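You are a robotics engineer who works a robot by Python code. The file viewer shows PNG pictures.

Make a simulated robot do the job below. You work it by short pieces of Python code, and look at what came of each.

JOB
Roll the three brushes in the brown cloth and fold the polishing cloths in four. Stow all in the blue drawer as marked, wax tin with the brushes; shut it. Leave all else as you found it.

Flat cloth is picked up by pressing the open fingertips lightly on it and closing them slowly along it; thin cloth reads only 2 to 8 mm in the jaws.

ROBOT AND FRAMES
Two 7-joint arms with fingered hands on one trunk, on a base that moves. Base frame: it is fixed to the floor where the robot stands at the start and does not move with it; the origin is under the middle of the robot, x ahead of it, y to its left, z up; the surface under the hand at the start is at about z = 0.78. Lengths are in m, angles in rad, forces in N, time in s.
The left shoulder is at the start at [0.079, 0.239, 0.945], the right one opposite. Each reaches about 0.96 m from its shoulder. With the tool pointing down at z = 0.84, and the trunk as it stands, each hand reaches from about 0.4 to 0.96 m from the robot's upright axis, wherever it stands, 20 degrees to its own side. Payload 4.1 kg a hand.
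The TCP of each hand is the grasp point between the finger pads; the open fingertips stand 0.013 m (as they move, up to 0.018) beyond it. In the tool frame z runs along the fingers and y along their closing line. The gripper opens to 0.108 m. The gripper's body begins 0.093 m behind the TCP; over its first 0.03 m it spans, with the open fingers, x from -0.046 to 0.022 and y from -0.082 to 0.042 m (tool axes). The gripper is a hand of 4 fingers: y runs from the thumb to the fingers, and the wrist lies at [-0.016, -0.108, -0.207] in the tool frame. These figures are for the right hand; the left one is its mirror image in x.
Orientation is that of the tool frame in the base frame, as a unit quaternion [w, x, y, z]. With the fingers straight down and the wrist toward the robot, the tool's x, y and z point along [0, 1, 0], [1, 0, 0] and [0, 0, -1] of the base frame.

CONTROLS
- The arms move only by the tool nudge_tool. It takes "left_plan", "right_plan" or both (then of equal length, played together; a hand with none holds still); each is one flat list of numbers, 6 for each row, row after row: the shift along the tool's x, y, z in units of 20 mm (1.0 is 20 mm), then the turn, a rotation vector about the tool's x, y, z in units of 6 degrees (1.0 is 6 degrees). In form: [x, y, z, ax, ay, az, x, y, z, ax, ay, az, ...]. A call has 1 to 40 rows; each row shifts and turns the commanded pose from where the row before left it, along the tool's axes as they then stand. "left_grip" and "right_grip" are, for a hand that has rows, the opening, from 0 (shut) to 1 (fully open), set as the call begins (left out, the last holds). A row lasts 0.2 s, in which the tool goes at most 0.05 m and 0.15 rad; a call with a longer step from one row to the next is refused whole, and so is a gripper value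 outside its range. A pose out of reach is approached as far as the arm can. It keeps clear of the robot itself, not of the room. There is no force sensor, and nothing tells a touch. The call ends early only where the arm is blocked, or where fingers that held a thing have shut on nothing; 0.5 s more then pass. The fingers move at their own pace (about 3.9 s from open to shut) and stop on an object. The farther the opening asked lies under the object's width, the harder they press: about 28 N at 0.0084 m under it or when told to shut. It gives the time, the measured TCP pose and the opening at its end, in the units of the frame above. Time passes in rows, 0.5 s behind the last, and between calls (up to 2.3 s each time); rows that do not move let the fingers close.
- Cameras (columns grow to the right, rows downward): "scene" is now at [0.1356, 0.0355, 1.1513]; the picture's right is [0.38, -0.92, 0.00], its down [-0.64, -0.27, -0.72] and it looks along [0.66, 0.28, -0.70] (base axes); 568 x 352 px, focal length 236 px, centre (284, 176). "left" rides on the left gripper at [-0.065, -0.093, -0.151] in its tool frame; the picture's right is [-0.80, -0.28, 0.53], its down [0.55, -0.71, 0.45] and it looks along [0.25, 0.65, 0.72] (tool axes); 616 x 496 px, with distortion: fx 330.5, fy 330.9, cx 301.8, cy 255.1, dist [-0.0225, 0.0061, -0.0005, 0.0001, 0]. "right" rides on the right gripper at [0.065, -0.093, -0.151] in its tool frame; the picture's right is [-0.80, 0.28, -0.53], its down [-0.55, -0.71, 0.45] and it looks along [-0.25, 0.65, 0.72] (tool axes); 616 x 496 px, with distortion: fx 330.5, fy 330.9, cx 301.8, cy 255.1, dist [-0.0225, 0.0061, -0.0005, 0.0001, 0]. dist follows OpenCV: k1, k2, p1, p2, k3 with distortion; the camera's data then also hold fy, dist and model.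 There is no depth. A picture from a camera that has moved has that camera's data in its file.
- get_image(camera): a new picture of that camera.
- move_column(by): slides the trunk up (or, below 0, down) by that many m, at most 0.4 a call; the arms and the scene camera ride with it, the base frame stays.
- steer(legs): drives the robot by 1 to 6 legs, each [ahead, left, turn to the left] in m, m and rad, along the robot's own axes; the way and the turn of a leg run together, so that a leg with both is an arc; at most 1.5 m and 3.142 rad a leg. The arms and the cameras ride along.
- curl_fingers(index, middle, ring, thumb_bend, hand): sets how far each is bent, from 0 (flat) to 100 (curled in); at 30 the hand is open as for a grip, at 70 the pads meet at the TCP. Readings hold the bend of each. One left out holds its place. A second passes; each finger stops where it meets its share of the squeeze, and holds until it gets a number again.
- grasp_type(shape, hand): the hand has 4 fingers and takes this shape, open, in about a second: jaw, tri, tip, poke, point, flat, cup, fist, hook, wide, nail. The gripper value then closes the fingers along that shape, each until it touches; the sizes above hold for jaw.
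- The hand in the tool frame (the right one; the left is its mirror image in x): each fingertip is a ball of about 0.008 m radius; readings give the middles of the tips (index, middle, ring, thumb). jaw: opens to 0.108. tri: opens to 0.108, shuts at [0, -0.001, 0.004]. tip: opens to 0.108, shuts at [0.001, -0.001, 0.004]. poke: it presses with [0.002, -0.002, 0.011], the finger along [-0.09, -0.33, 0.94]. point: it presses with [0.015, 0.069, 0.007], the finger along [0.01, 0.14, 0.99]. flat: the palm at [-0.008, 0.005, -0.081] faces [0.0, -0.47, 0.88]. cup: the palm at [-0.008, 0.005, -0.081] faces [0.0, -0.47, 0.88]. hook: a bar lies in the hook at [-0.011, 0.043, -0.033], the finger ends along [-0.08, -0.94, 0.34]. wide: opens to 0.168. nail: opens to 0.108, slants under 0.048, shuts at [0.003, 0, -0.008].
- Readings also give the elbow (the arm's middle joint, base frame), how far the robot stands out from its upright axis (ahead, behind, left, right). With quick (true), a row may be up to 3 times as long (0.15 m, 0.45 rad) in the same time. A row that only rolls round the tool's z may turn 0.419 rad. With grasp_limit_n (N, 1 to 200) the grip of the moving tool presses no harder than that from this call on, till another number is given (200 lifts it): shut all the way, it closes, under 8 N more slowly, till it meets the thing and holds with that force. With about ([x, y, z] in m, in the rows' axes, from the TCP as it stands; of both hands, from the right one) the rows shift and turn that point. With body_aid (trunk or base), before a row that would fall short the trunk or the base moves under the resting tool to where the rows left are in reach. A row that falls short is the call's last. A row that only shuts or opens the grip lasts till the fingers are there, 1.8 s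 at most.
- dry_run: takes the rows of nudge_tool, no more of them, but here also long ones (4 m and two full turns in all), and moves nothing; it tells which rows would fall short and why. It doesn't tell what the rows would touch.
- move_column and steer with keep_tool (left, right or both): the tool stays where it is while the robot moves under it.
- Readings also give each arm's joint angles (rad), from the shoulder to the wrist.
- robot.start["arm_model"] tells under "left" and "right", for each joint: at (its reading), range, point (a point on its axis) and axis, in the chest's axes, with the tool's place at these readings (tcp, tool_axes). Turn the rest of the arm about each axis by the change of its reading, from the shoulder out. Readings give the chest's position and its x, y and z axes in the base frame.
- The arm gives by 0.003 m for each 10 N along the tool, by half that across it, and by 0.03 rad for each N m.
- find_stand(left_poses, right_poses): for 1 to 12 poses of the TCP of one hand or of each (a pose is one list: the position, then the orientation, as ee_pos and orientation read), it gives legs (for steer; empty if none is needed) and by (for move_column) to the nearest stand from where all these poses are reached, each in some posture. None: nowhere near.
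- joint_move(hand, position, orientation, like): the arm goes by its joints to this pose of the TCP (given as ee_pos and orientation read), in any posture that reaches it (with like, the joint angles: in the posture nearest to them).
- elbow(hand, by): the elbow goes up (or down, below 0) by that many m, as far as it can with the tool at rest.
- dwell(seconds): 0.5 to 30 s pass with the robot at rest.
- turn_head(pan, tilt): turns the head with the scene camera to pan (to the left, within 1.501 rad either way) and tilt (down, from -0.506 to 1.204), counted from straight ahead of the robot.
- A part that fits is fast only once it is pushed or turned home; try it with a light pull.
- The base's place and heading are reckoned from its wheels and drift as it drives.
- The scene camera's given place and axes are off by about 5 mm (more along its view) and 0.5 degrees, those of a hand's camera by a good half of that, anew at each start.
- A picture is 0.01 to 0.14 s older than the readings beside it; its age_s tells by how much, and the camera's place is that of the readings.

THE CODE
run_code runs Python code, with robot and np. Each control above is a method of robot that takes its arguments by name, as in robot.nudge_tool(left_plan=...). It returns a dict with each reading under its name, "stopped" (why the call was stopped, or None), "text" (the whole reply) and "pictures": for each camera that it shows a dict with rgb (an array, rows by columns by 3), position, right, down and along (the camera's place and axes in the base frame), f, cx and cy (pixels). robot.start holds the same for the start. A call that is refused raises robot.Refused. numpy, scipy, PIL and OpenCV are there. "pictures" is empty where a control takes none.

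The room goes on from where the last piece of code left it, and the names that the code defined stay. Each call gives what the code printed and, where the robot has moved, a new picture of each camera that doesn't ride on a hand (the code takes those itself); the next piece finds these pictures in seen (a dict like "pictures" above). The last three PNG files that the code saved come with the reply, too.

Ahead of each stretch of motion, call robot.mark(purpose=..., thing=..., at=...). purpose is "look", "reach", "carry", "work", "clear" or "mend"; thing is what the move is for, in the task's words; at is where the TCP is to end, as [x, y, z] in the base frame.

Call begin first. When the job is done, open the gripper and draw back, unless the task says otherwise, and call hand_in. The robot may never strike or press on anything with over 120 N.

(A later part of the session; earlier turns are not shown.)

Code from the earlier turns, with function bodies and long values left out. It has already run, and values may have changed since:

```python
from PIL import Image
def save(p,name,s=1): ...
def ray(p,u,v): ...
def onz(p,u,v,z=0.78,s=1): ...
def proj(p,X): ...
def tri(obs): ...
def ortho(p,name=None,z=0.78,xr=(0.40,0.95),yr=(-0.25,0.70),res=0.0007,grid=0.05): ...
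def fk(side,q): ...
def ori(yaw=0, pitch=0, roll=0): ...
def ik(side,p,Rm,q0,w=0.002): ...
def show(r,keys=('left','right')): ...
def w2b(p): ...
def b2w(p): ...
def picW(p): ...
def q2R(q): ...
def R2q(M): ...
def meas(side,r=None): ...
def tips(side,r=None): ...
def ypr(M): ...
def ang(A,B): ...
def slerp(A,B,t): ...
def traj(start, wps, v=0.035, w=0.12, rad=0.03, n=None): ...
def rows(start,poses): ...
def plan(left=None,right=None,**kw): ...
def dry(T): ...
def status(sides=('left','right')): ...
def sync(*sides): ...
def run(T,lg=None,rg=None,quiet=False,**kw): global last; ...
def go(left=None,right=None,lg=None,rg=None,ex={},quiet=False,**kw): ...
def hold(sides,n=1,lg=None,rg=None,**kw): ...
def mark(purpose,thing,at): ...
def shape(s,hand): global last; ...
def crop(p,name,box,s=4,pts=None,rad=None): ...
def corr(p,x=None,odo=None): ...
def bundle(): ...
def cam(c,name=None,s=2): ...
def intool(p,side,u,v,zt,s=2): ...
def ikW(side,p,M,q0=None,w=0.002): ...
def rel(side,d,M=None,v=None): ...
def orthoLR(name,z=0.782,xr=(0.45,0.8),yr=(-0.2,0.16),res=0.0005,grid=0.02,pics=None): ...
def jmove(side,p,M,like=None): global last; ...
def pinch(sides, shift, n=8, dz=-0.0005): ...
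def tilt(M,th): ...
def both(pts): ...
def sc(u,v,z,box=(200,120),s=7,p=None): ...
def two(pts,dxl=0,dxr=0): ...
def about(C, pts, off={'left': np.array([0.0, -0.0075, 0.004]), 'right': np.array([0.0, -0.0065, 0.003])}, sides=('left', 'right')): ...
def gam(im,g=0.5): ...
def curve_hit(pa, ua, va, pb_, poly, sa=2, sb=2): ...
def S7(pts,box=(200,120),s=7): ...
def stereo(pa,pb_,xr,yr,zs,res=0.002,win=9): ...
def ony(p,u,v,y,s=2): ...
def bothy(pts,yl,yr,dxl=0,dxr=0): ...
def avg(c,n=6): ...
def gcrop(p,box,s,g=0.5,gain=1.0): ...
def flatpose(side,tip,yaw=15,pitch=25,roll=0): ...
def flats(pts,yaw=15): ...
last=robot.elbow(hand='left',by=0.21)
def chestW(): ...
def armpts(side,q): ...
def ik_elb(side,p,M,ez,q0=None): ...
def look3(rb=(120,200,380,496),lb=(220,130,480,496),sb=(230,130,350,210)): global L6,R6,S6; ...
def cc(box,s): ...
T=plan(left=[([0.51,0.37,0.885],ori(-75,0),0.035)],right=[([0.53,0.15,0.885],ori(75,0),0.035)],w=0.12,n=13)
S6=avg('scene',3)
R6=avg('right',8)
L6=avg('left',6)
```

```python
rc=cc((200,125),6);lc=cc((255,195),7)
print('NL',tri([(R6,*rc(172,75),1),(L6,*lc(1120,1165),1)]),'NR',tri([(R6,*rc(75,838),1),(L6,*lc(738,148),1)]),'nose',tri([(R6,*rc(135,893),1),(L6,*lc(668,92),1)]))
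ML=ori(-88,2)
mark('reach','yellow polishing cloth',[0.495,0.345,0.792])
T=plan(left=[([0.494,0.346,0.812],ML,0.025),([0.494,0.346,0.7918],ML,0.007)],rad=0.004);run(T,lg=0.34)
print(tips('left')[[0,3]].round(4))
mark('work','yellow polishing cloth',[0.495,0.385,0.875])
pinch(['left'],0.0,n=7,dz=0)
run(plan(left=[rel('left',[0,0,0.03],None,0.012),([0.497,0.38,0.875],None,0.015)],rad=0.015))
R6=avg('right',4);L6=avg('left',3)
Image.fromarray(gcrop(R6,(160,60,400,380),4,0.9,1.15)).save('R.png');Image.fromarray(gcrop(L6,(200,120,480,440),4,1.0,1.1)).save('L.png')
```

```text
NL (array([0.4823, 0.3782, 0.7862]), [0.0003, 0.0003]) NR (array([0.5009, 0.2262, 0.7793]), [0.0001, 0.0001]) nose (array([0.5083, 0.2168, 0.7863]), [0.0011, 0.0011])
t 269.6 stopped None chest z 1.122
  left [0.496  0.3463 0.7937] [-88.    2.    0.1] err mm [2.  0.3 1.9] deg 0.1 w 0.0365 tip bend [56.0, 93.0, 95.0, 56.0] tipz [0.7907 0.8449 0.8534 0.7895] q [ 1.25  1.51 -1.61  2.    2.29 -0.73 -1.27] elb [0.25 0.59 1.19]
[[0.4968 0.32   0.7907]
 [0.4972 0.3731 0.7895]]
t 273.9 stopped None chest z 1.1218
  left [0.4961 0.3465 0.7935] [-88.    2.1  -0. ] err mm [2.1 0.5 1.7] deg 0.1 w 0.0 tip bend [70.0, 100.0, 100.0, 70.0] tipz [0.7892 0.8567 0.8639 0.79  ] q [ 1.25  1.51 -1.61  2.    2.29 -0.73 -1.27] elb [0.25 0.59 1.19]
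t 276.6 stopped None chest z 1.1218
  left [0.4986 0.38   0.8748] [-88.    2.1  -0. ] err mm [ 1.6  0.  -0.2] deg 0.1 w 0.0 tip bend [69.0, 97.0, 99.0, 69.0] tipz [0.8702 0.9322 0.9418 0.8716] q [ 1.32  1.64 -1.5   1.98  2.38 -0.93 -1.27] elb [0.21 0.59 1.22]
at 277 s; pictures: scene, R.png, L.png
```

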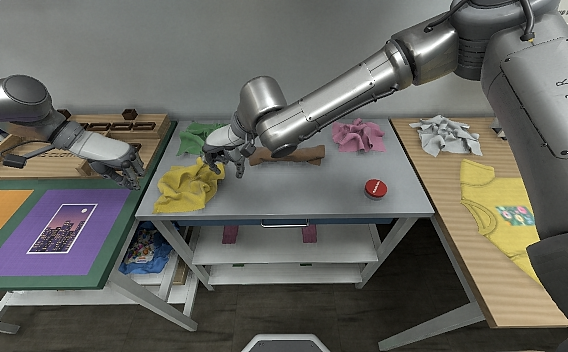

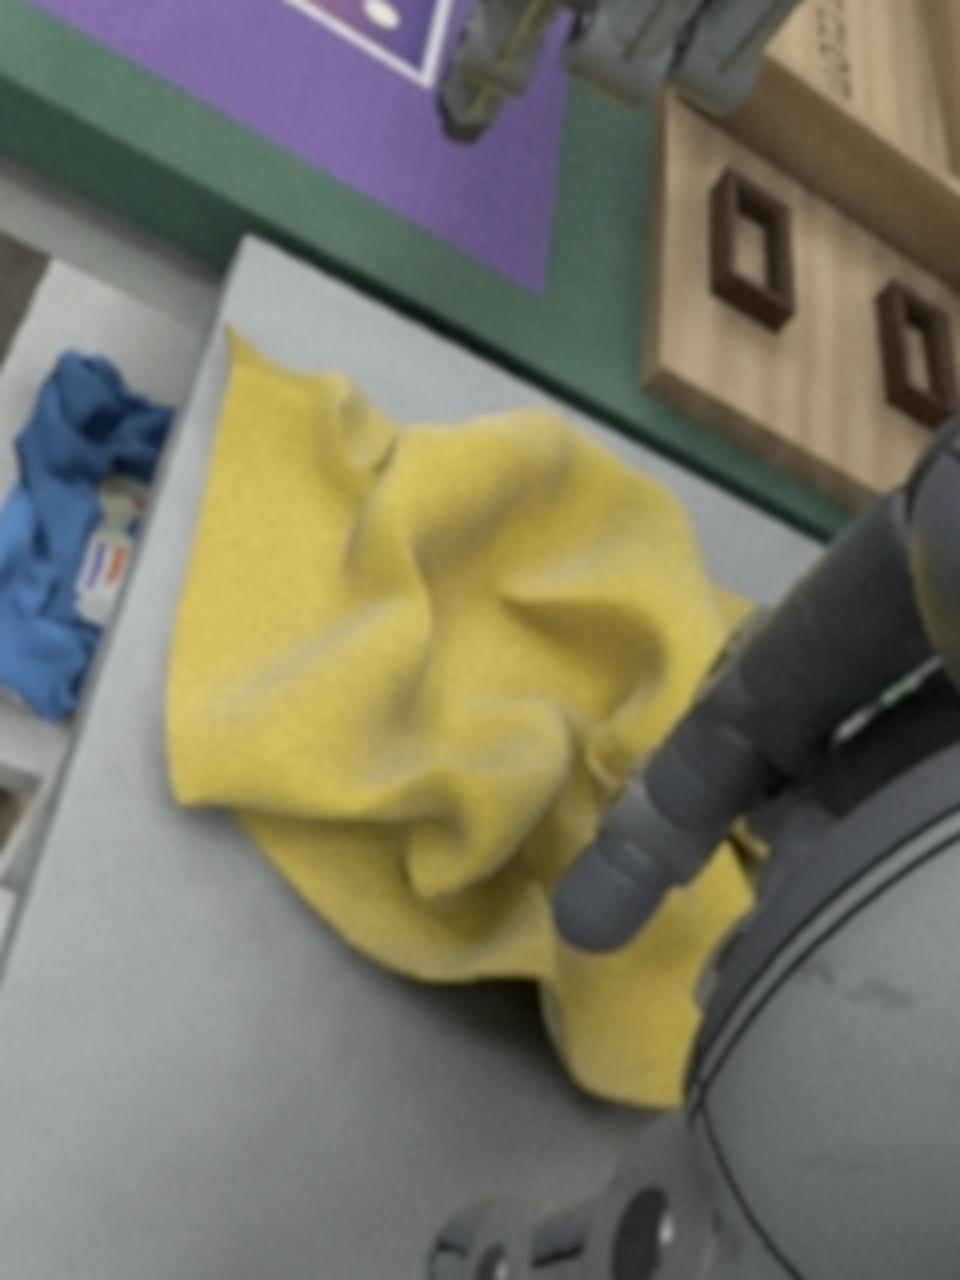

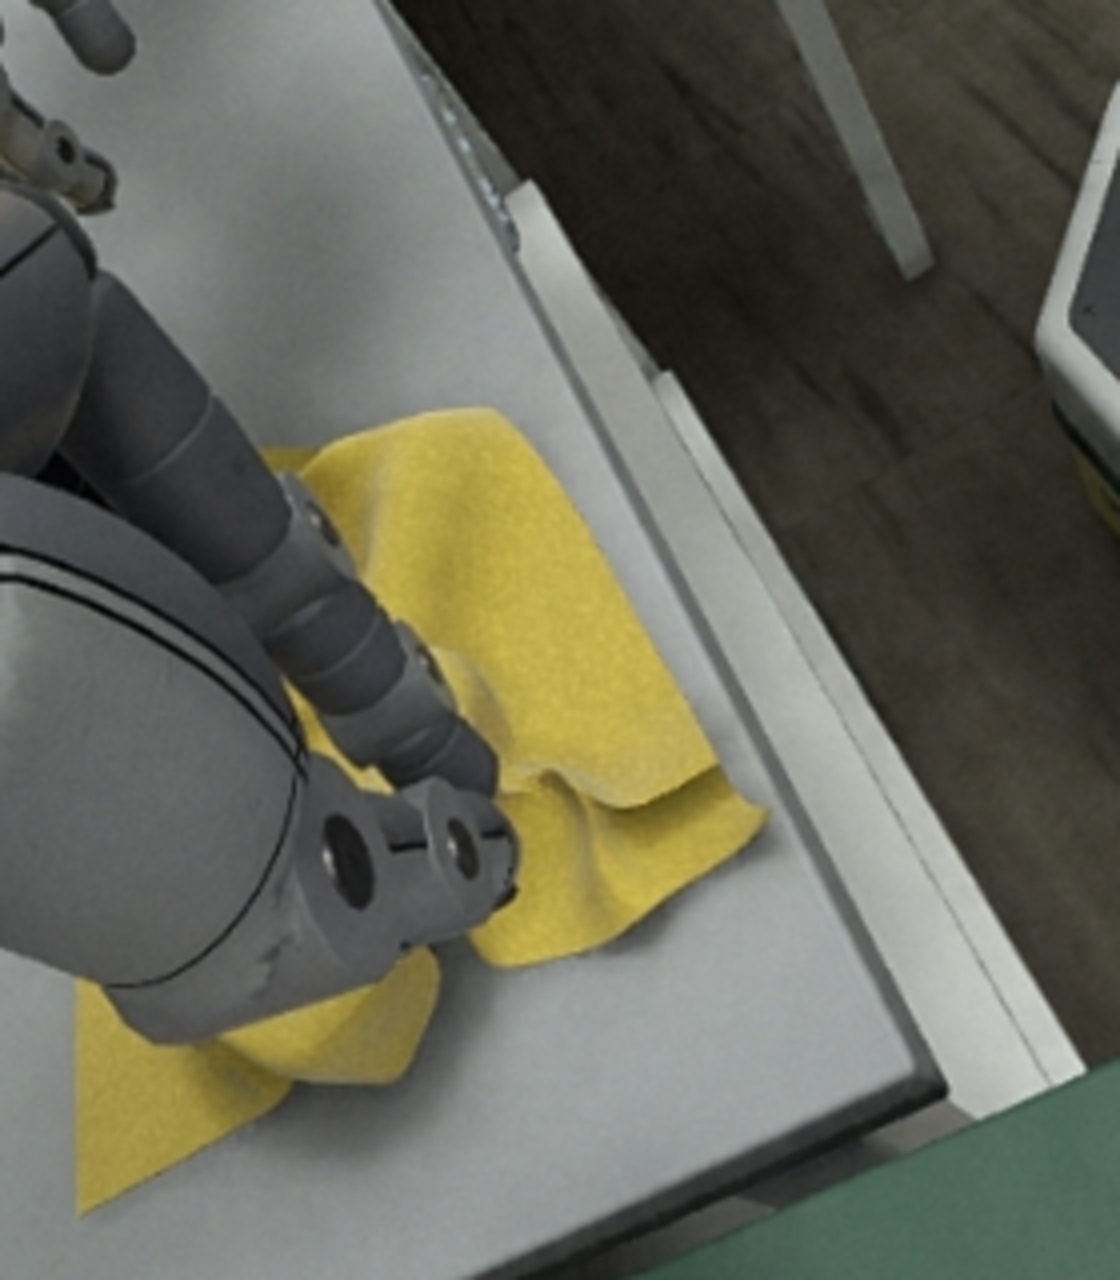

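```python
R6=avg('right',8);L6=avg('left',6);S6=avg('scene',6)
Image.fromarray(gcrop(R6,(195,125,295,215),10,1.0,1.15)).save('R.png');Image.fromarray(gcrop(L6,(300,270,410,380),9,1.1,1.15)).save('L.png')
Image.fromarray(gcrop(S6,(140,150,235,222),12,1.0,1.15)).save('S.png')
```

```text
at 277 s; pictures: R.png, L.png, S.png
```

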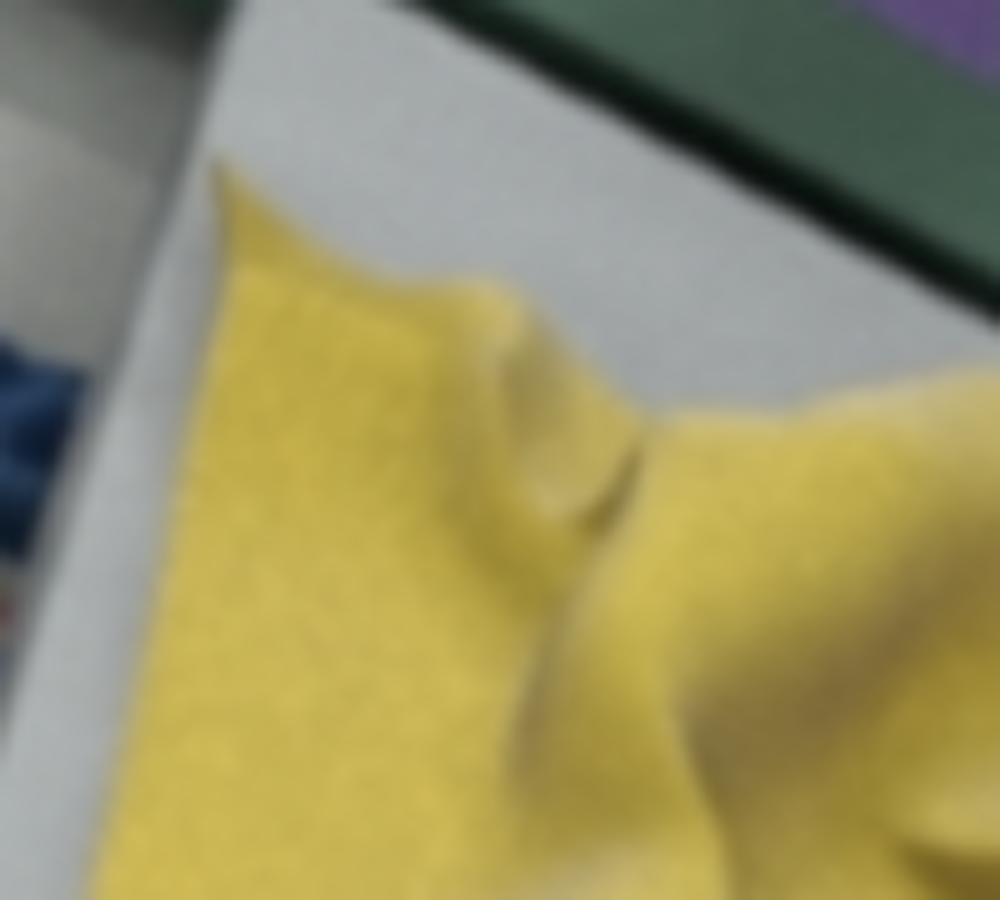

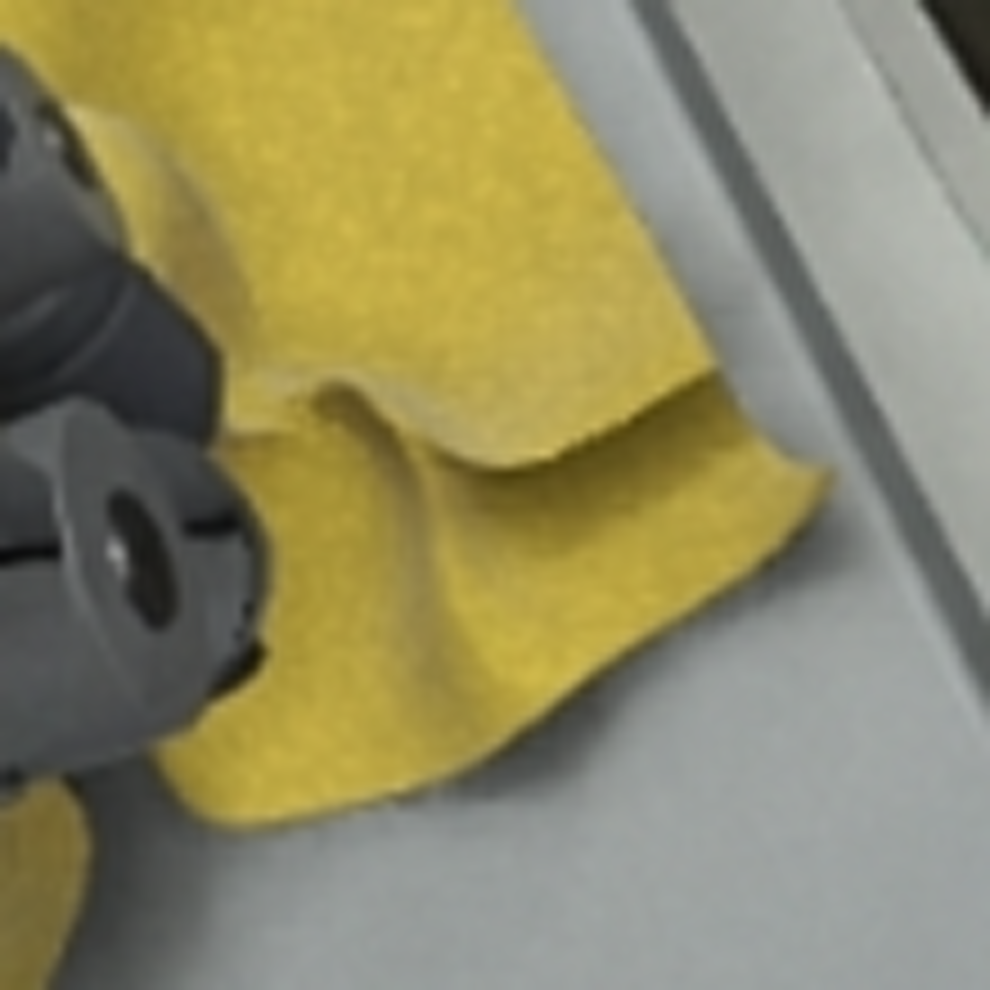

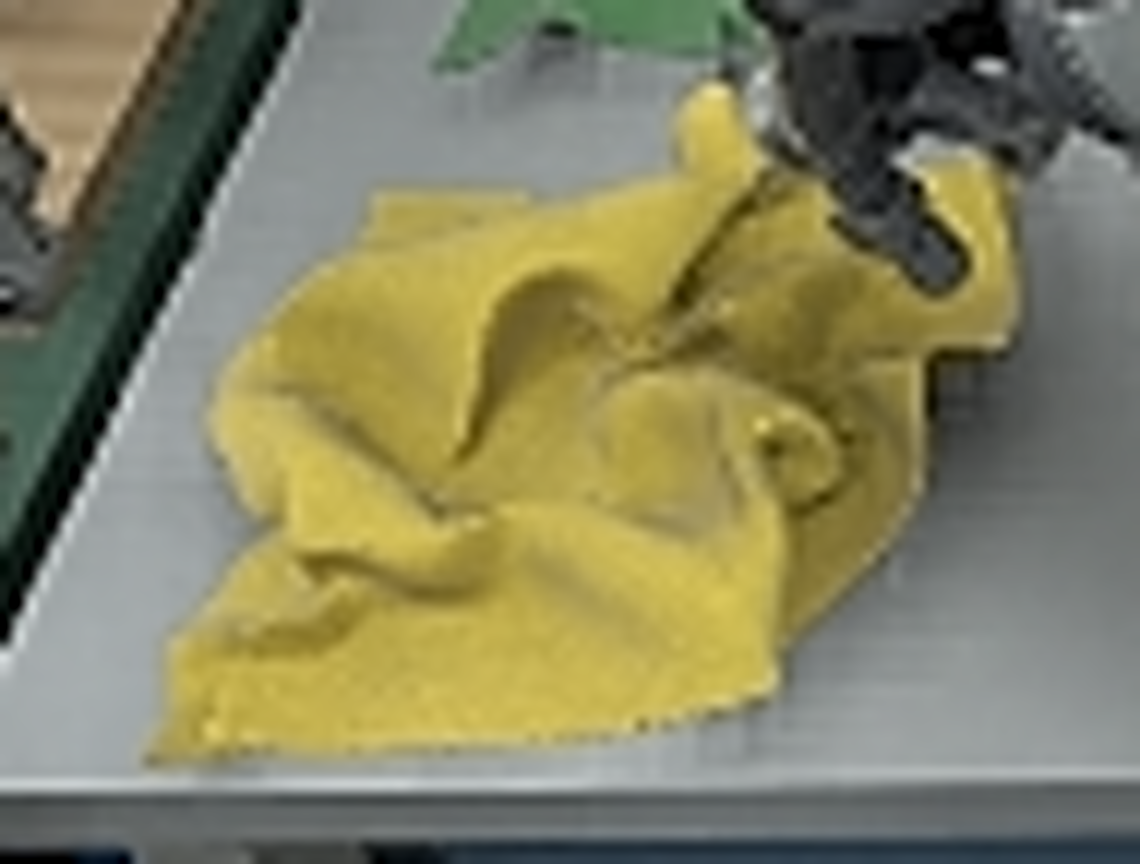

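```python
rc=cc((195,125),10);lc=cc((300,270),9);sc2=cc((140,150),12)
print('NL',tri([(R6,*rc(215,158),1),(L6,*lc(835,470),1)]),'ridge near',tri([(S6,*sc2(205,745),1),(L6,*lc(720,372),1)]),'ridge',tri([(S6,*sc2(215,700),1),(L6,*lc(510,465),1)]))
for u,v in [(600,670),(480,760)]: print(onz(L6,*lc(u,v),0.785).round(4))
for u,v in [(640,230),(520,10)]: print('edge',onz(L6,*lc(u,v),0.782).round(4))
```

```text
NL (array([0.471 , 0.3632, 0.7873]), [0.0002, 0.0002]) ridge near (array([0.4764, 0.3505, 0.7881]), [0.0002, 0.0002]) ridge (array([0.4923, 0.3514, 0.7895]), [0.0041, 0.0041])
[0.4972 0.368  0.785 ]
[0.5101 0.3701 0.785 ]
edge [0.4784 0.3307 0.782 ]
edge [0.4798 0.3023 0.782 ]
at 277 s; pictures: none, as the robot has not moved
```

```python
mark('mend','yellow polishing cloth',[0.49,0.329,0.792])
ML=ori(-90,1.2)
T=plan(left=[([0.489,0.329,0.812],ML,0.025),([0.489,0.329,0.7912],ML,0.007)],rad=0.004);run(T,lg=0.43)
print(tips('left')[[0,3]].round(4))
pinch(['left'],0.02,n=10,dz=0)
L6=avg('left',3);R6=avg('right',3)
a=gcrop(L6,(230,250,420,440),5,1.0,1.2);b=gcrop(R6,(170,100,360,290),5,1.0,1.15)
Image.fromarray(np.hstack([a,b])).save('O.png')
mark('work','yellow polishing cloth',[0.497,0.38,0.875])
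run(plan(left=[rel('left',[0,0.004,0.03],None,0.012),([0.497,0.37,0.875],None,0.015)],rad=0.015))
R6=avg('right',4);L6=avg('left',3)
Image.fromarray(gcrop(R6,(160,60,400,380),4,0.9,1.15)).save('R.png');Image.fromarray(gcrop(L6,(200,120,480,440),4,1.0,1.1)).save('L.png')
```

```text
t 278.5 stopped None chest z 1.1221
  left [0.4912 0.328  0.7934] [-90.1   0.9   0.2] err mm [ 2.2 -1.   2.2] deg 0.4 w 0.049 tip bend [52.0, 93.0, 95.0, 52.0] tipz [0.7897 0.8448 0.8527 0.7898] q [ 1.28  1.49 -1.64  2.05  2.22 -0.71 -1.21] elb [0.26 0.58 1.19]
[[0.4898 0.2968 0.7897]
 [0.4944 0.3597 0.7898]]
t 281.2 stopped None chest z 1.122
  left [0.4909 0.3082 0.7921] [-90.2   1.1   0.1] err mm [ 1.9 -0.8  0.9] deg 0.2 w 0.0086 tip bend [71.0, 100.0, 100.0, 67.0] tipz [0.7891 0.8555 0.8632 0.7916] q [ 1.29  1.47 -1.64  2.08  2.18 -0.67 -1.15] elb [0.26 0.58 1.19]
t 283.3 stopped None chest z 1.1224
  left [0.4996 0.3691 0.875 ] [-90.2   1.3   0.1] err mm [ 2.6 -0.9  0. ] deg 0.2 w 0.0048 tip bend [70.0, 100.0, 100.0, 68.0] tipz [0.872  0.9384 0.9461 0.873 ] q [ 1.36  1.61 -1.54  1.99  2.36 -0.93 -1.27] elb [0.22 0.59 1.22]
at 283 s; pictures: scene, O.png, R.png, L.png
```

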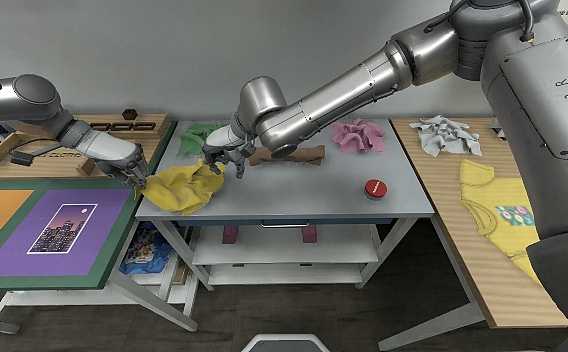

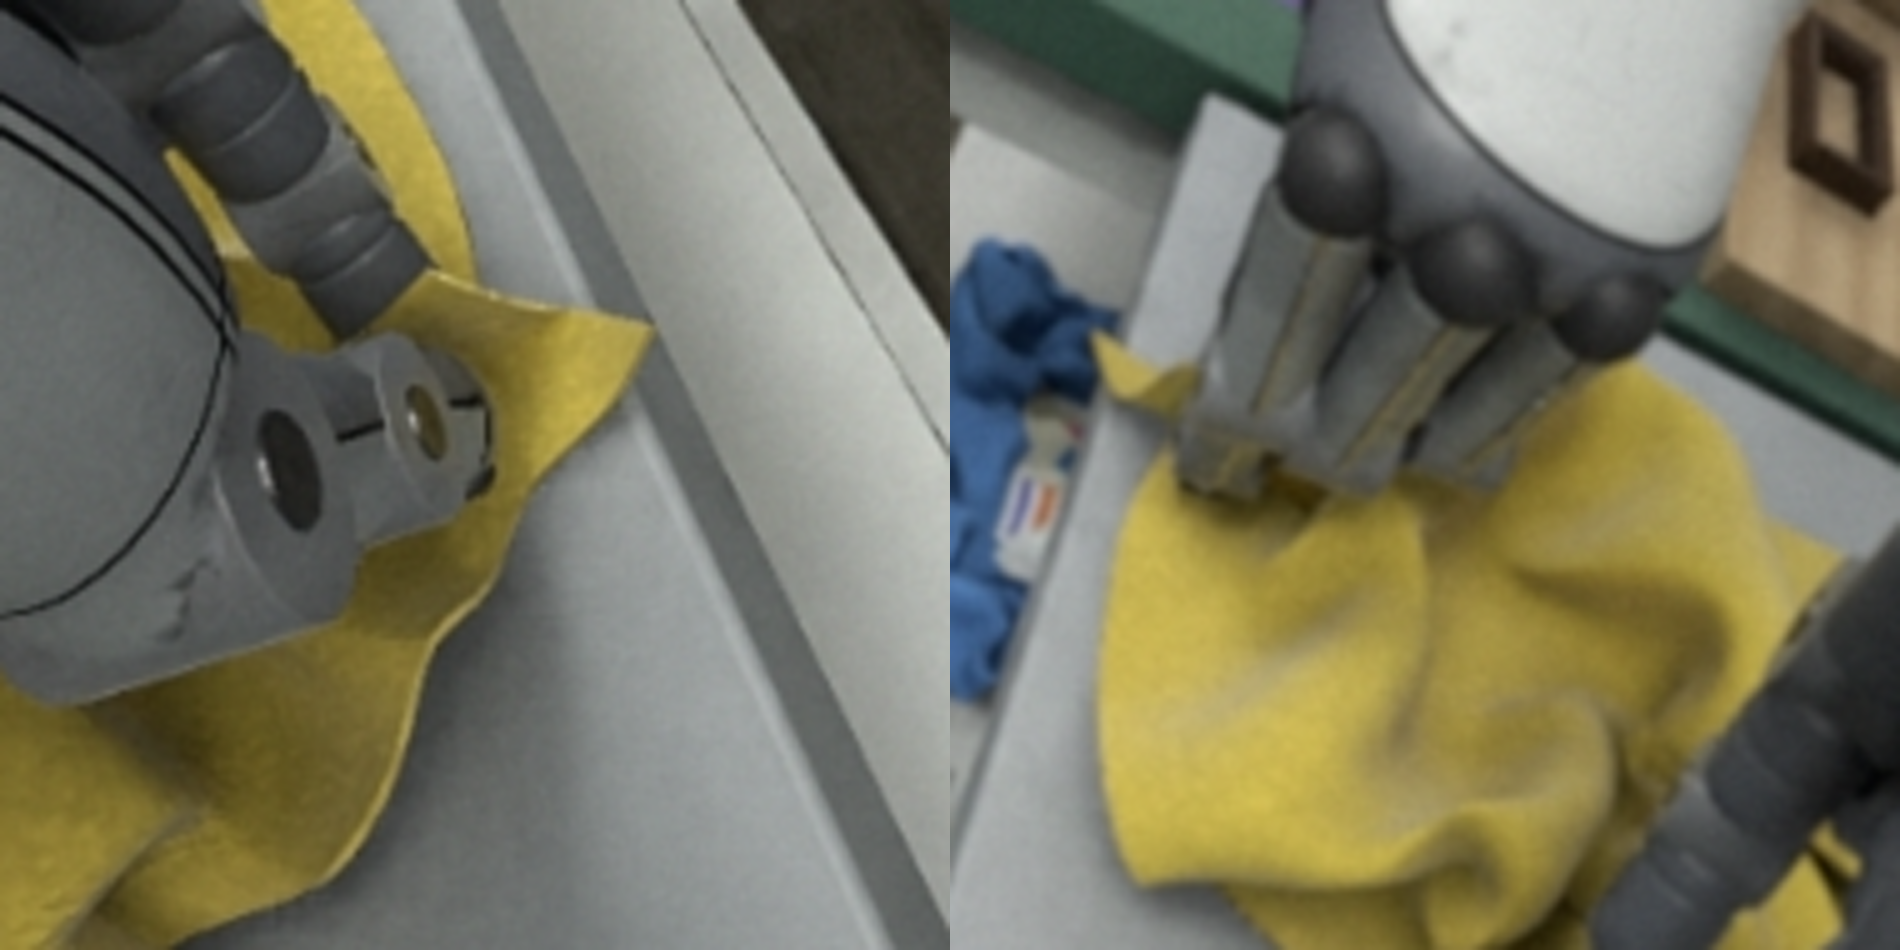

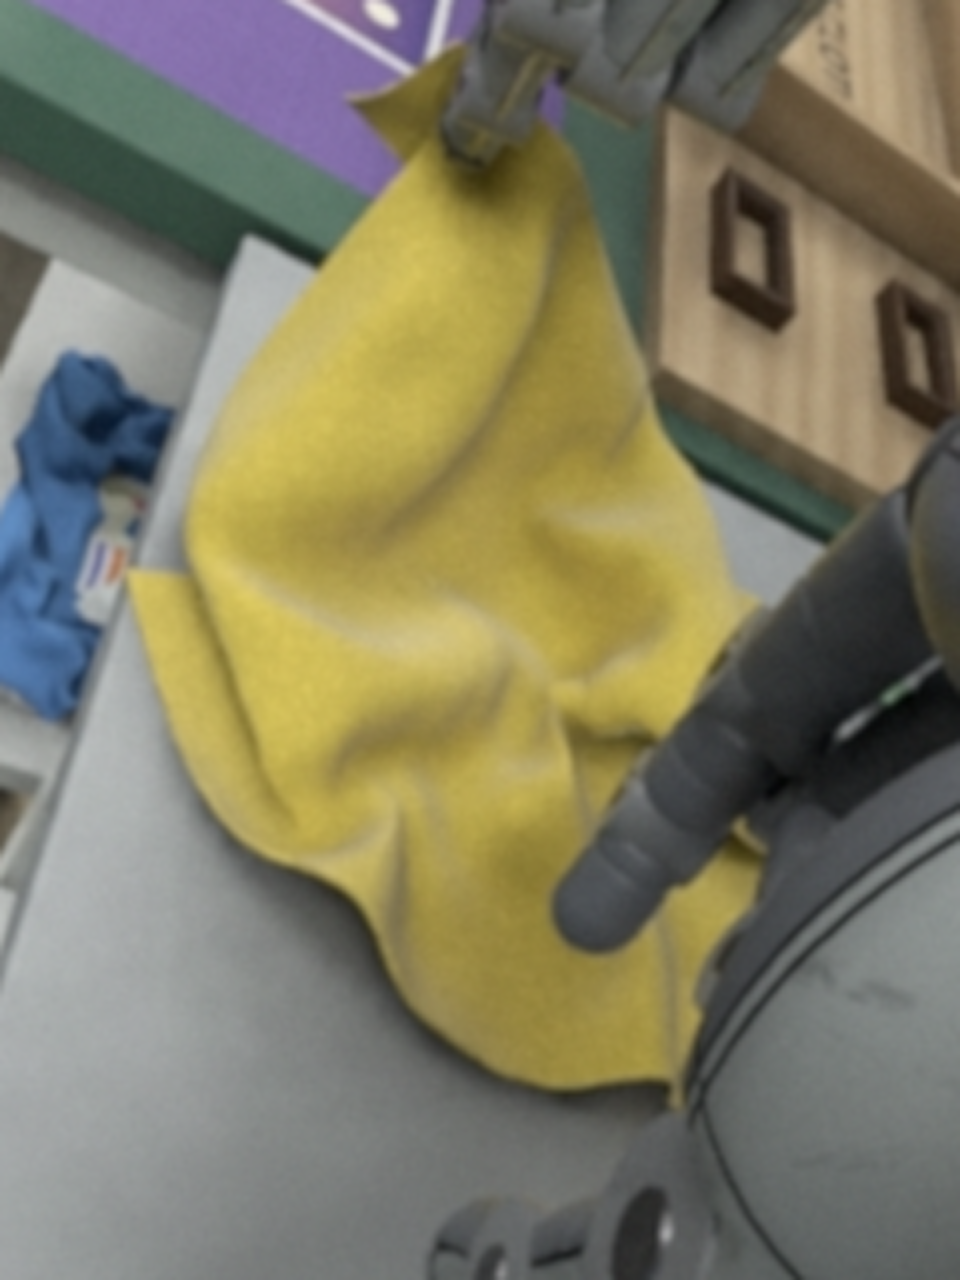

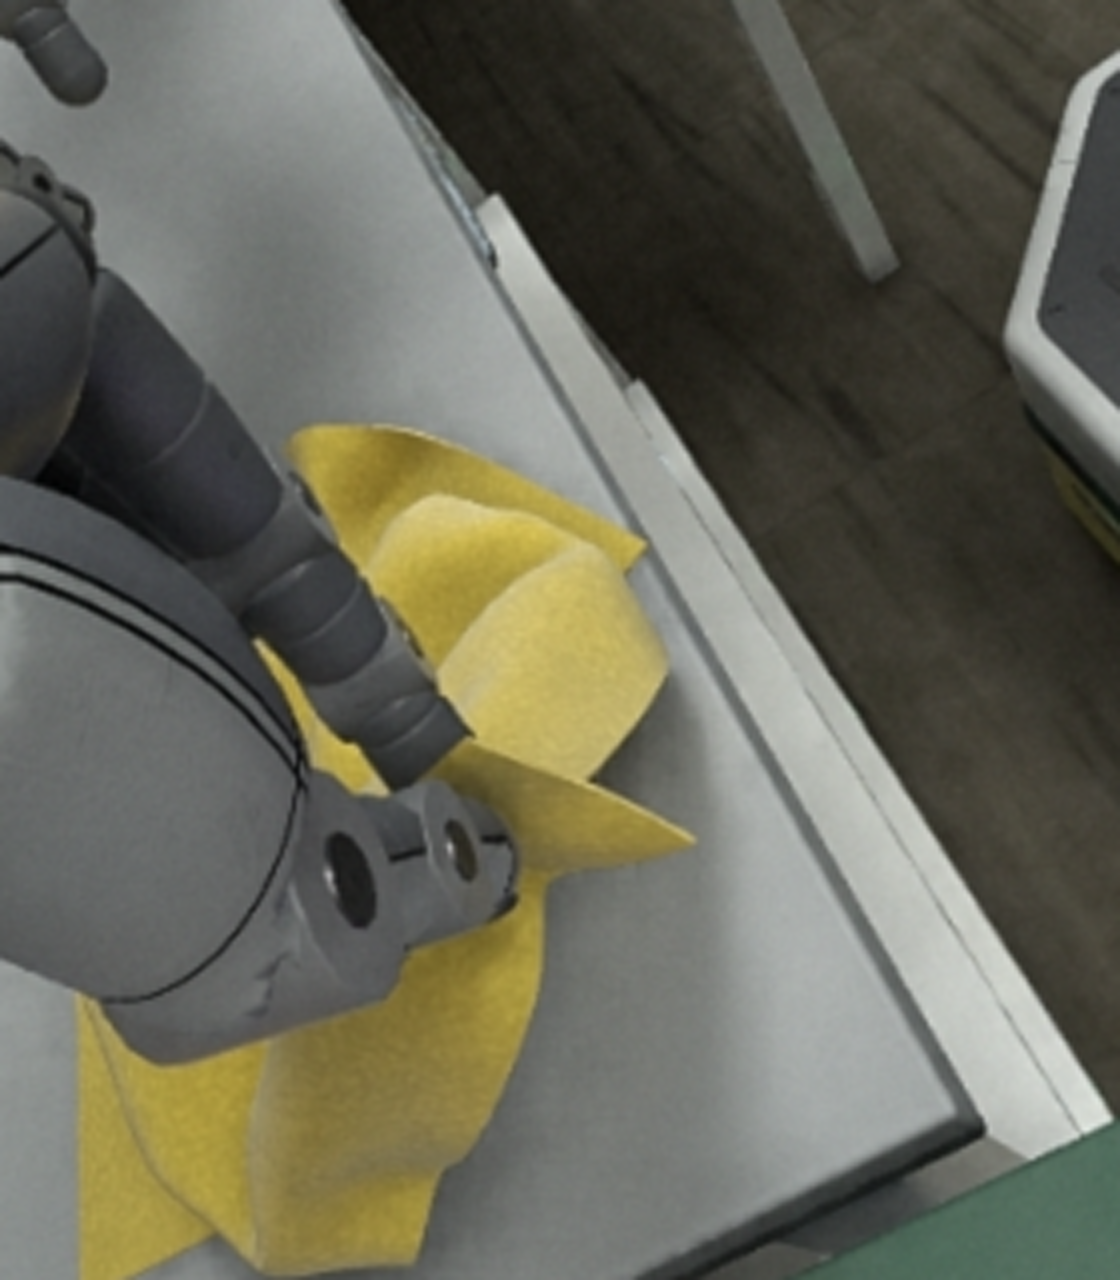

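```python
rc=cc((160,60),4);lc=cc((200,120),4)
print('NR',tri([(R6,*rc(128,570),1),(L6,*lc(648,546),1)]))
polyL=[lc(*p) for p in [(648,546),(540,490),(430,437),(370,425),(310,428),(288,445)]]
for u,v in [(165,715),(200,790),(250,845),(310,875)]: print('side',curve_hit(R6,*rc(u,v),L6,polyL,1,1))
polyL=[lc(*p) for p in [(668,670),(640,610),(600,550),(540,520),(440,495),(400,520)]]
for u,v in [(187,520),(200,600),(240,700),(270,790)]: print('nose',curve_hit(R6,*rc(u,v),L6,polyL,1,1))
print('NL tip',tri([(R6,*rc(348,97),1),(L6,*lc(697,842),1)]))
print(onz(R6,*rc(185,572),0.783).round(4))
```

```text
NR (array([0.4685, 0.2812, 0.779 ]), [0.0001, 0.0001])
side (array([0.4854, 0.2477, 0.7788]), np.float64(0.07))
side (array([0.4961, 0.2301, 0.7831]), np.float64(0.22))
side (array([0.507 , 0.2165, 0.7916]), np.float64(0.07))
side (array([0.5183, 0.21  , 0.7994]), np.float64(0.15))
nose (array([0.4761, 0.2928, 0.7898]), np.float64(0.02))
nose (array([0.4836, 0.2712, 0.7915]), np.float64(0.05))
nose (array([0.4979, 0.2507, 0.7903]), np.float64(0.15))
nose (array([0.5104, 0.2353, 0.7845]), np.float64(0.1))
NL tip (array([0.4738, 0.3824, 0.8488]), [0.0002, 0.0002])
[0.48  0.284 0.783]
at 283 s; pictures: none, as the robot has not moved
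```

```python
mark('work','yellow polishing cloth',[0.52,0.36,0.925])
run(plan(left=[([0.515,0.36,0.925],None,0.012)],right=[([0.505,0.19,0.85],ori(80,15),0.015)]),rg=0.2)
R6=avg('right',4);L6=avg('left',3)
rb=(130,40,400,400);lb=(200,120,480,440)
Image.fromarray(gcrop(R6,rb,3,0.9,1.15)).save('R.png');Image.fromarray(gcrop(L6,lb,4,1.0,1.1)).save('L.png')
```

```text
t 284.8 stopped None chest z 1.1225
  left [0.5173 0.3596 0.9249] [-90.2   1.1   0.1] err mm [ 2.3 -0.4 -0.1] deg 0.2 w 0.0045 tip bend [70.0, 100.0, 100.0, 68.0] tipz [0.9219 0.9883 0.996  0.9229] q [ 1.43  1.61 -1.48  1.96  2.38 -1.03 -1.19] elb [0.22 0.59 1.23]
  right [0.5053 0.189  0.8495] [80.1 14.6 -0.2] err mm [ 0.3 -1.  -0.5] deg 0.4 w 0.0214 tip bend [62.0, 93.0, 95.0, 62.0] tipz [0.8502 0.8983 0.906  0.8415] q [ 1.43  0.53 -1.65  1.96  0.66 -0.45  0.86] elb [ 0.47 -0.3   1.1 ]
at 285 s; pictures: scene, R.png, L.png
```

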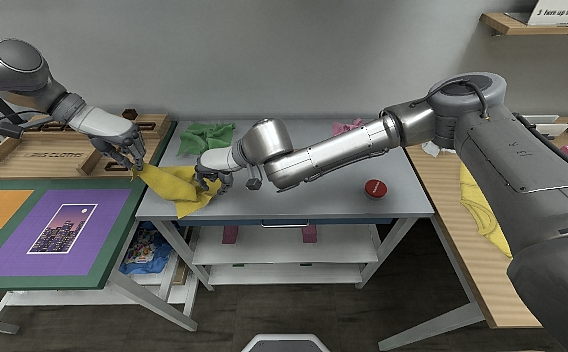

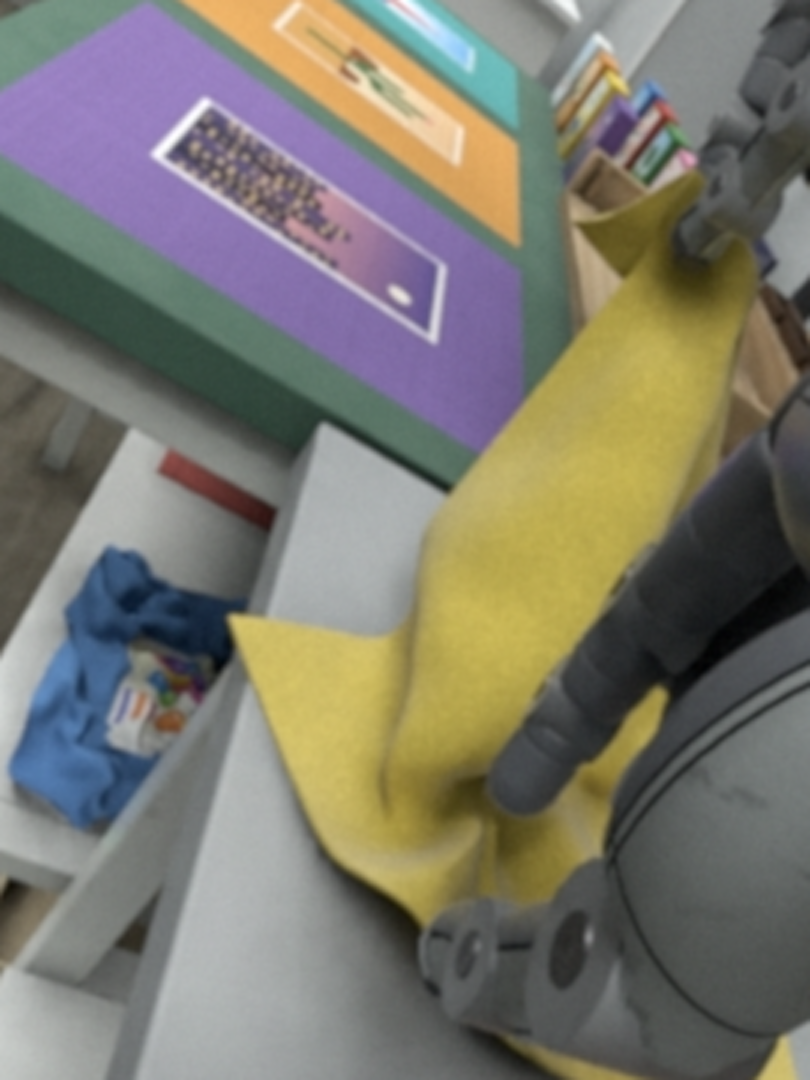

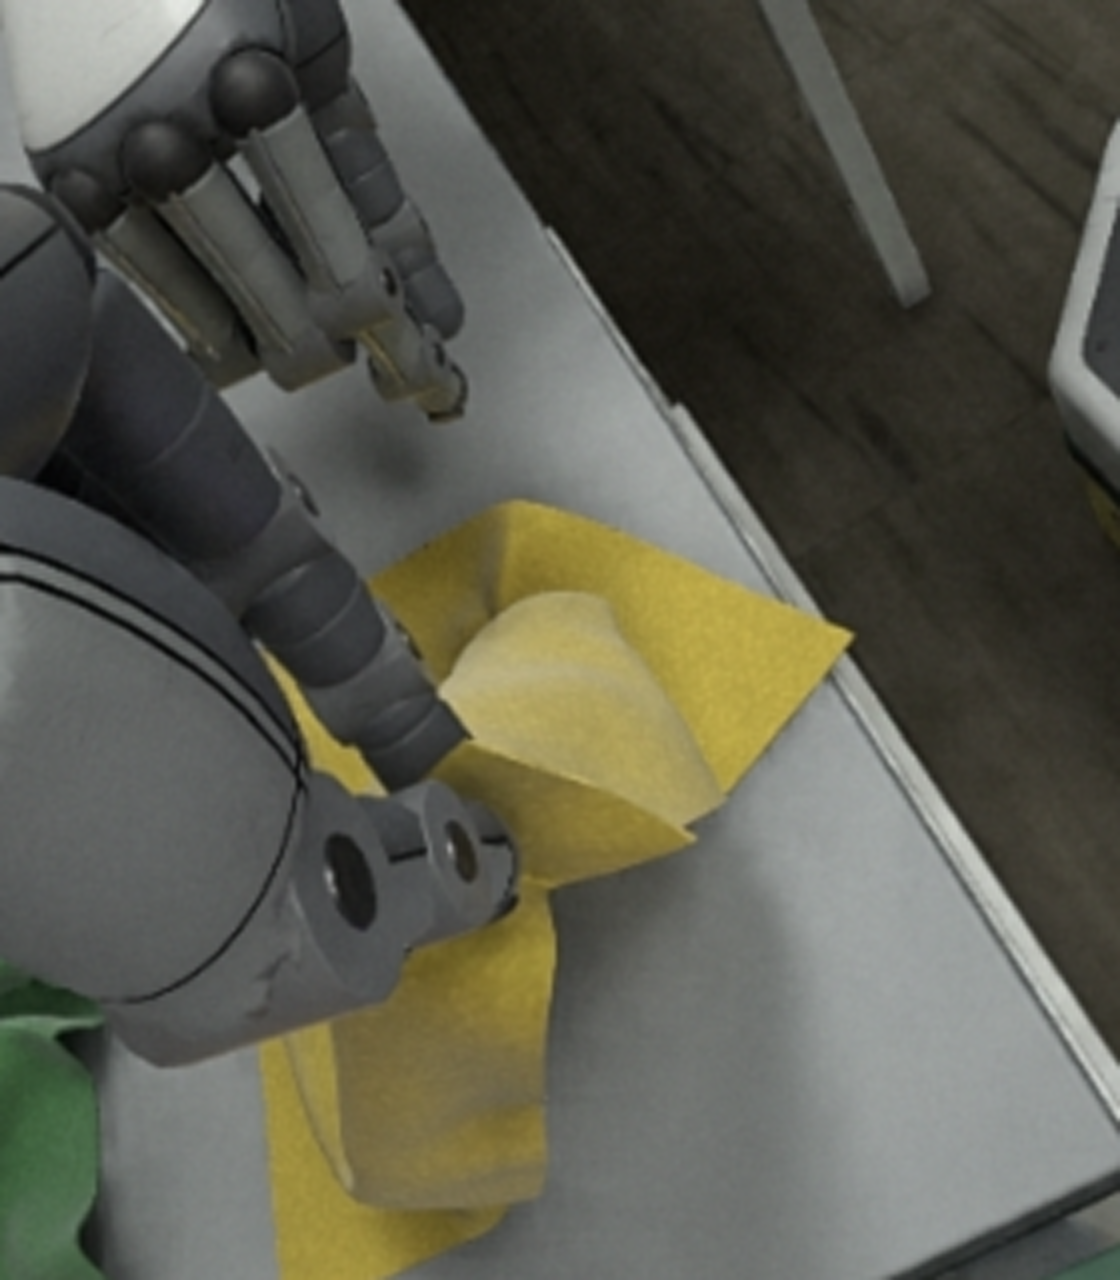

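```python
rc=cc(rb,3);lc=cc(lb,4)
NR=tri([(R6,*rc(228,615),1),(L6,*lc(855,635),1)])[0];e1=onz(R6,*rc(370,636),0.783);e2=onz(R6,*rc(318,840),0.783);print(NR,e1.round(4),e2.round(4))
u1=(e1-NR);u1[2]=0;u1/=np.linalg.norm(u1);u2=(e2-NR);u2[2]=0;u2/=np.linalg.norm(u2)
P=NR+0.013*u1+0.013*u2;print(P.round(4))
MR=ori(85,22)
tb_=np.array(last['right_fingertips'][3])
def thumb_at(x,y,z,M=MR): return np.array([x,y,z])-M@tb_
mark('reach','yellow polishing cloth',thumb_at(P[0],P[1],0.789))
run(plan(right=[(thumb_at(P[0],P[1]-0.008,0.812),MR,0.025),(thumb_at(P[0],P[1],0.7888),MR,0.007)],rad=0.005))
print(tips('right')[[0,3]].round(4))
mark('work','yellow polishing cloth',thumb_at(0.50,0.182,0.789))
run(plan(right=[(thumb_at(0.50,0.182,0.7888),MR,0.012)],left=[([0.505,0.358,0.87],None),([0.498,0.352,0.803],None)]))
R6=avg('right',4);L6=avg('left',3)
rb=(130,40,450,496);lb=(200,120,480,440)
Image.fromarray(gcrop(R6,rb,3,0.9,1.15)).save('R.png');Image.fromarray(gcrop(L6,lb,4,1.0,1.1)).save('L.png')
```

```text
[0.4597 0.2909 0.7787] [0.5002 0.3061 0.783 ] [0.4955 0.2275 0.783 ]
[0.4783 0.2841 0.7787]
t 287.2 stopped None chest z 1.1226
  right [0.4801 0.3    0.7998] [84.8 21.6 -0.1] err mm [ 1.3 -1.   0.8] deg 0.5 w 0.0218 tip bend [62.0, 93.0, 95.0, 62.0] tipz [0.8028 0.8451 0.8528 0.7909] q [ 1.27  0.24 -1.6   1.69  0.54 -0.37  0.78] elb [ 0.46 -0.21  1.01]
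[[0.482  0.3184 0.8028]
 [0.4787 0.2852 0.7909]]
t 289.5 stopped None chest z 1.1225
  left [0.5001 0.3514 0.8026] [-90.2   1.1  -0. ] err mm [ 2.1 -0.6 -0.4] deg 0.2 w 0.0045 tip bend [70.0, 100.0, 100.0, 68.0] tipz [0.7996 0.866  0.8737 0.8006] q [ 1.26  1.51 -1.59  1.98  2.29 -0.79 -1.29] elb [0.25 0.58 1.19]
  right [0.5009 0.1987 0.8012] [85.  21.8 -0.2] err mm [ 0.5 -0.1  2.2] deg 0.3 w 0.023 tip bend [62.0, 93.0, 95.0, 61.0] tipz [0.8043 0.8465 0.8541 0.7917] q [ 1.26  0.5  -1.65  1.86  0.5  -0.27  0.78] elb [ 0.45 -0.31  1.04]
at 289 s; pictures: scene, R.png, L.png
```

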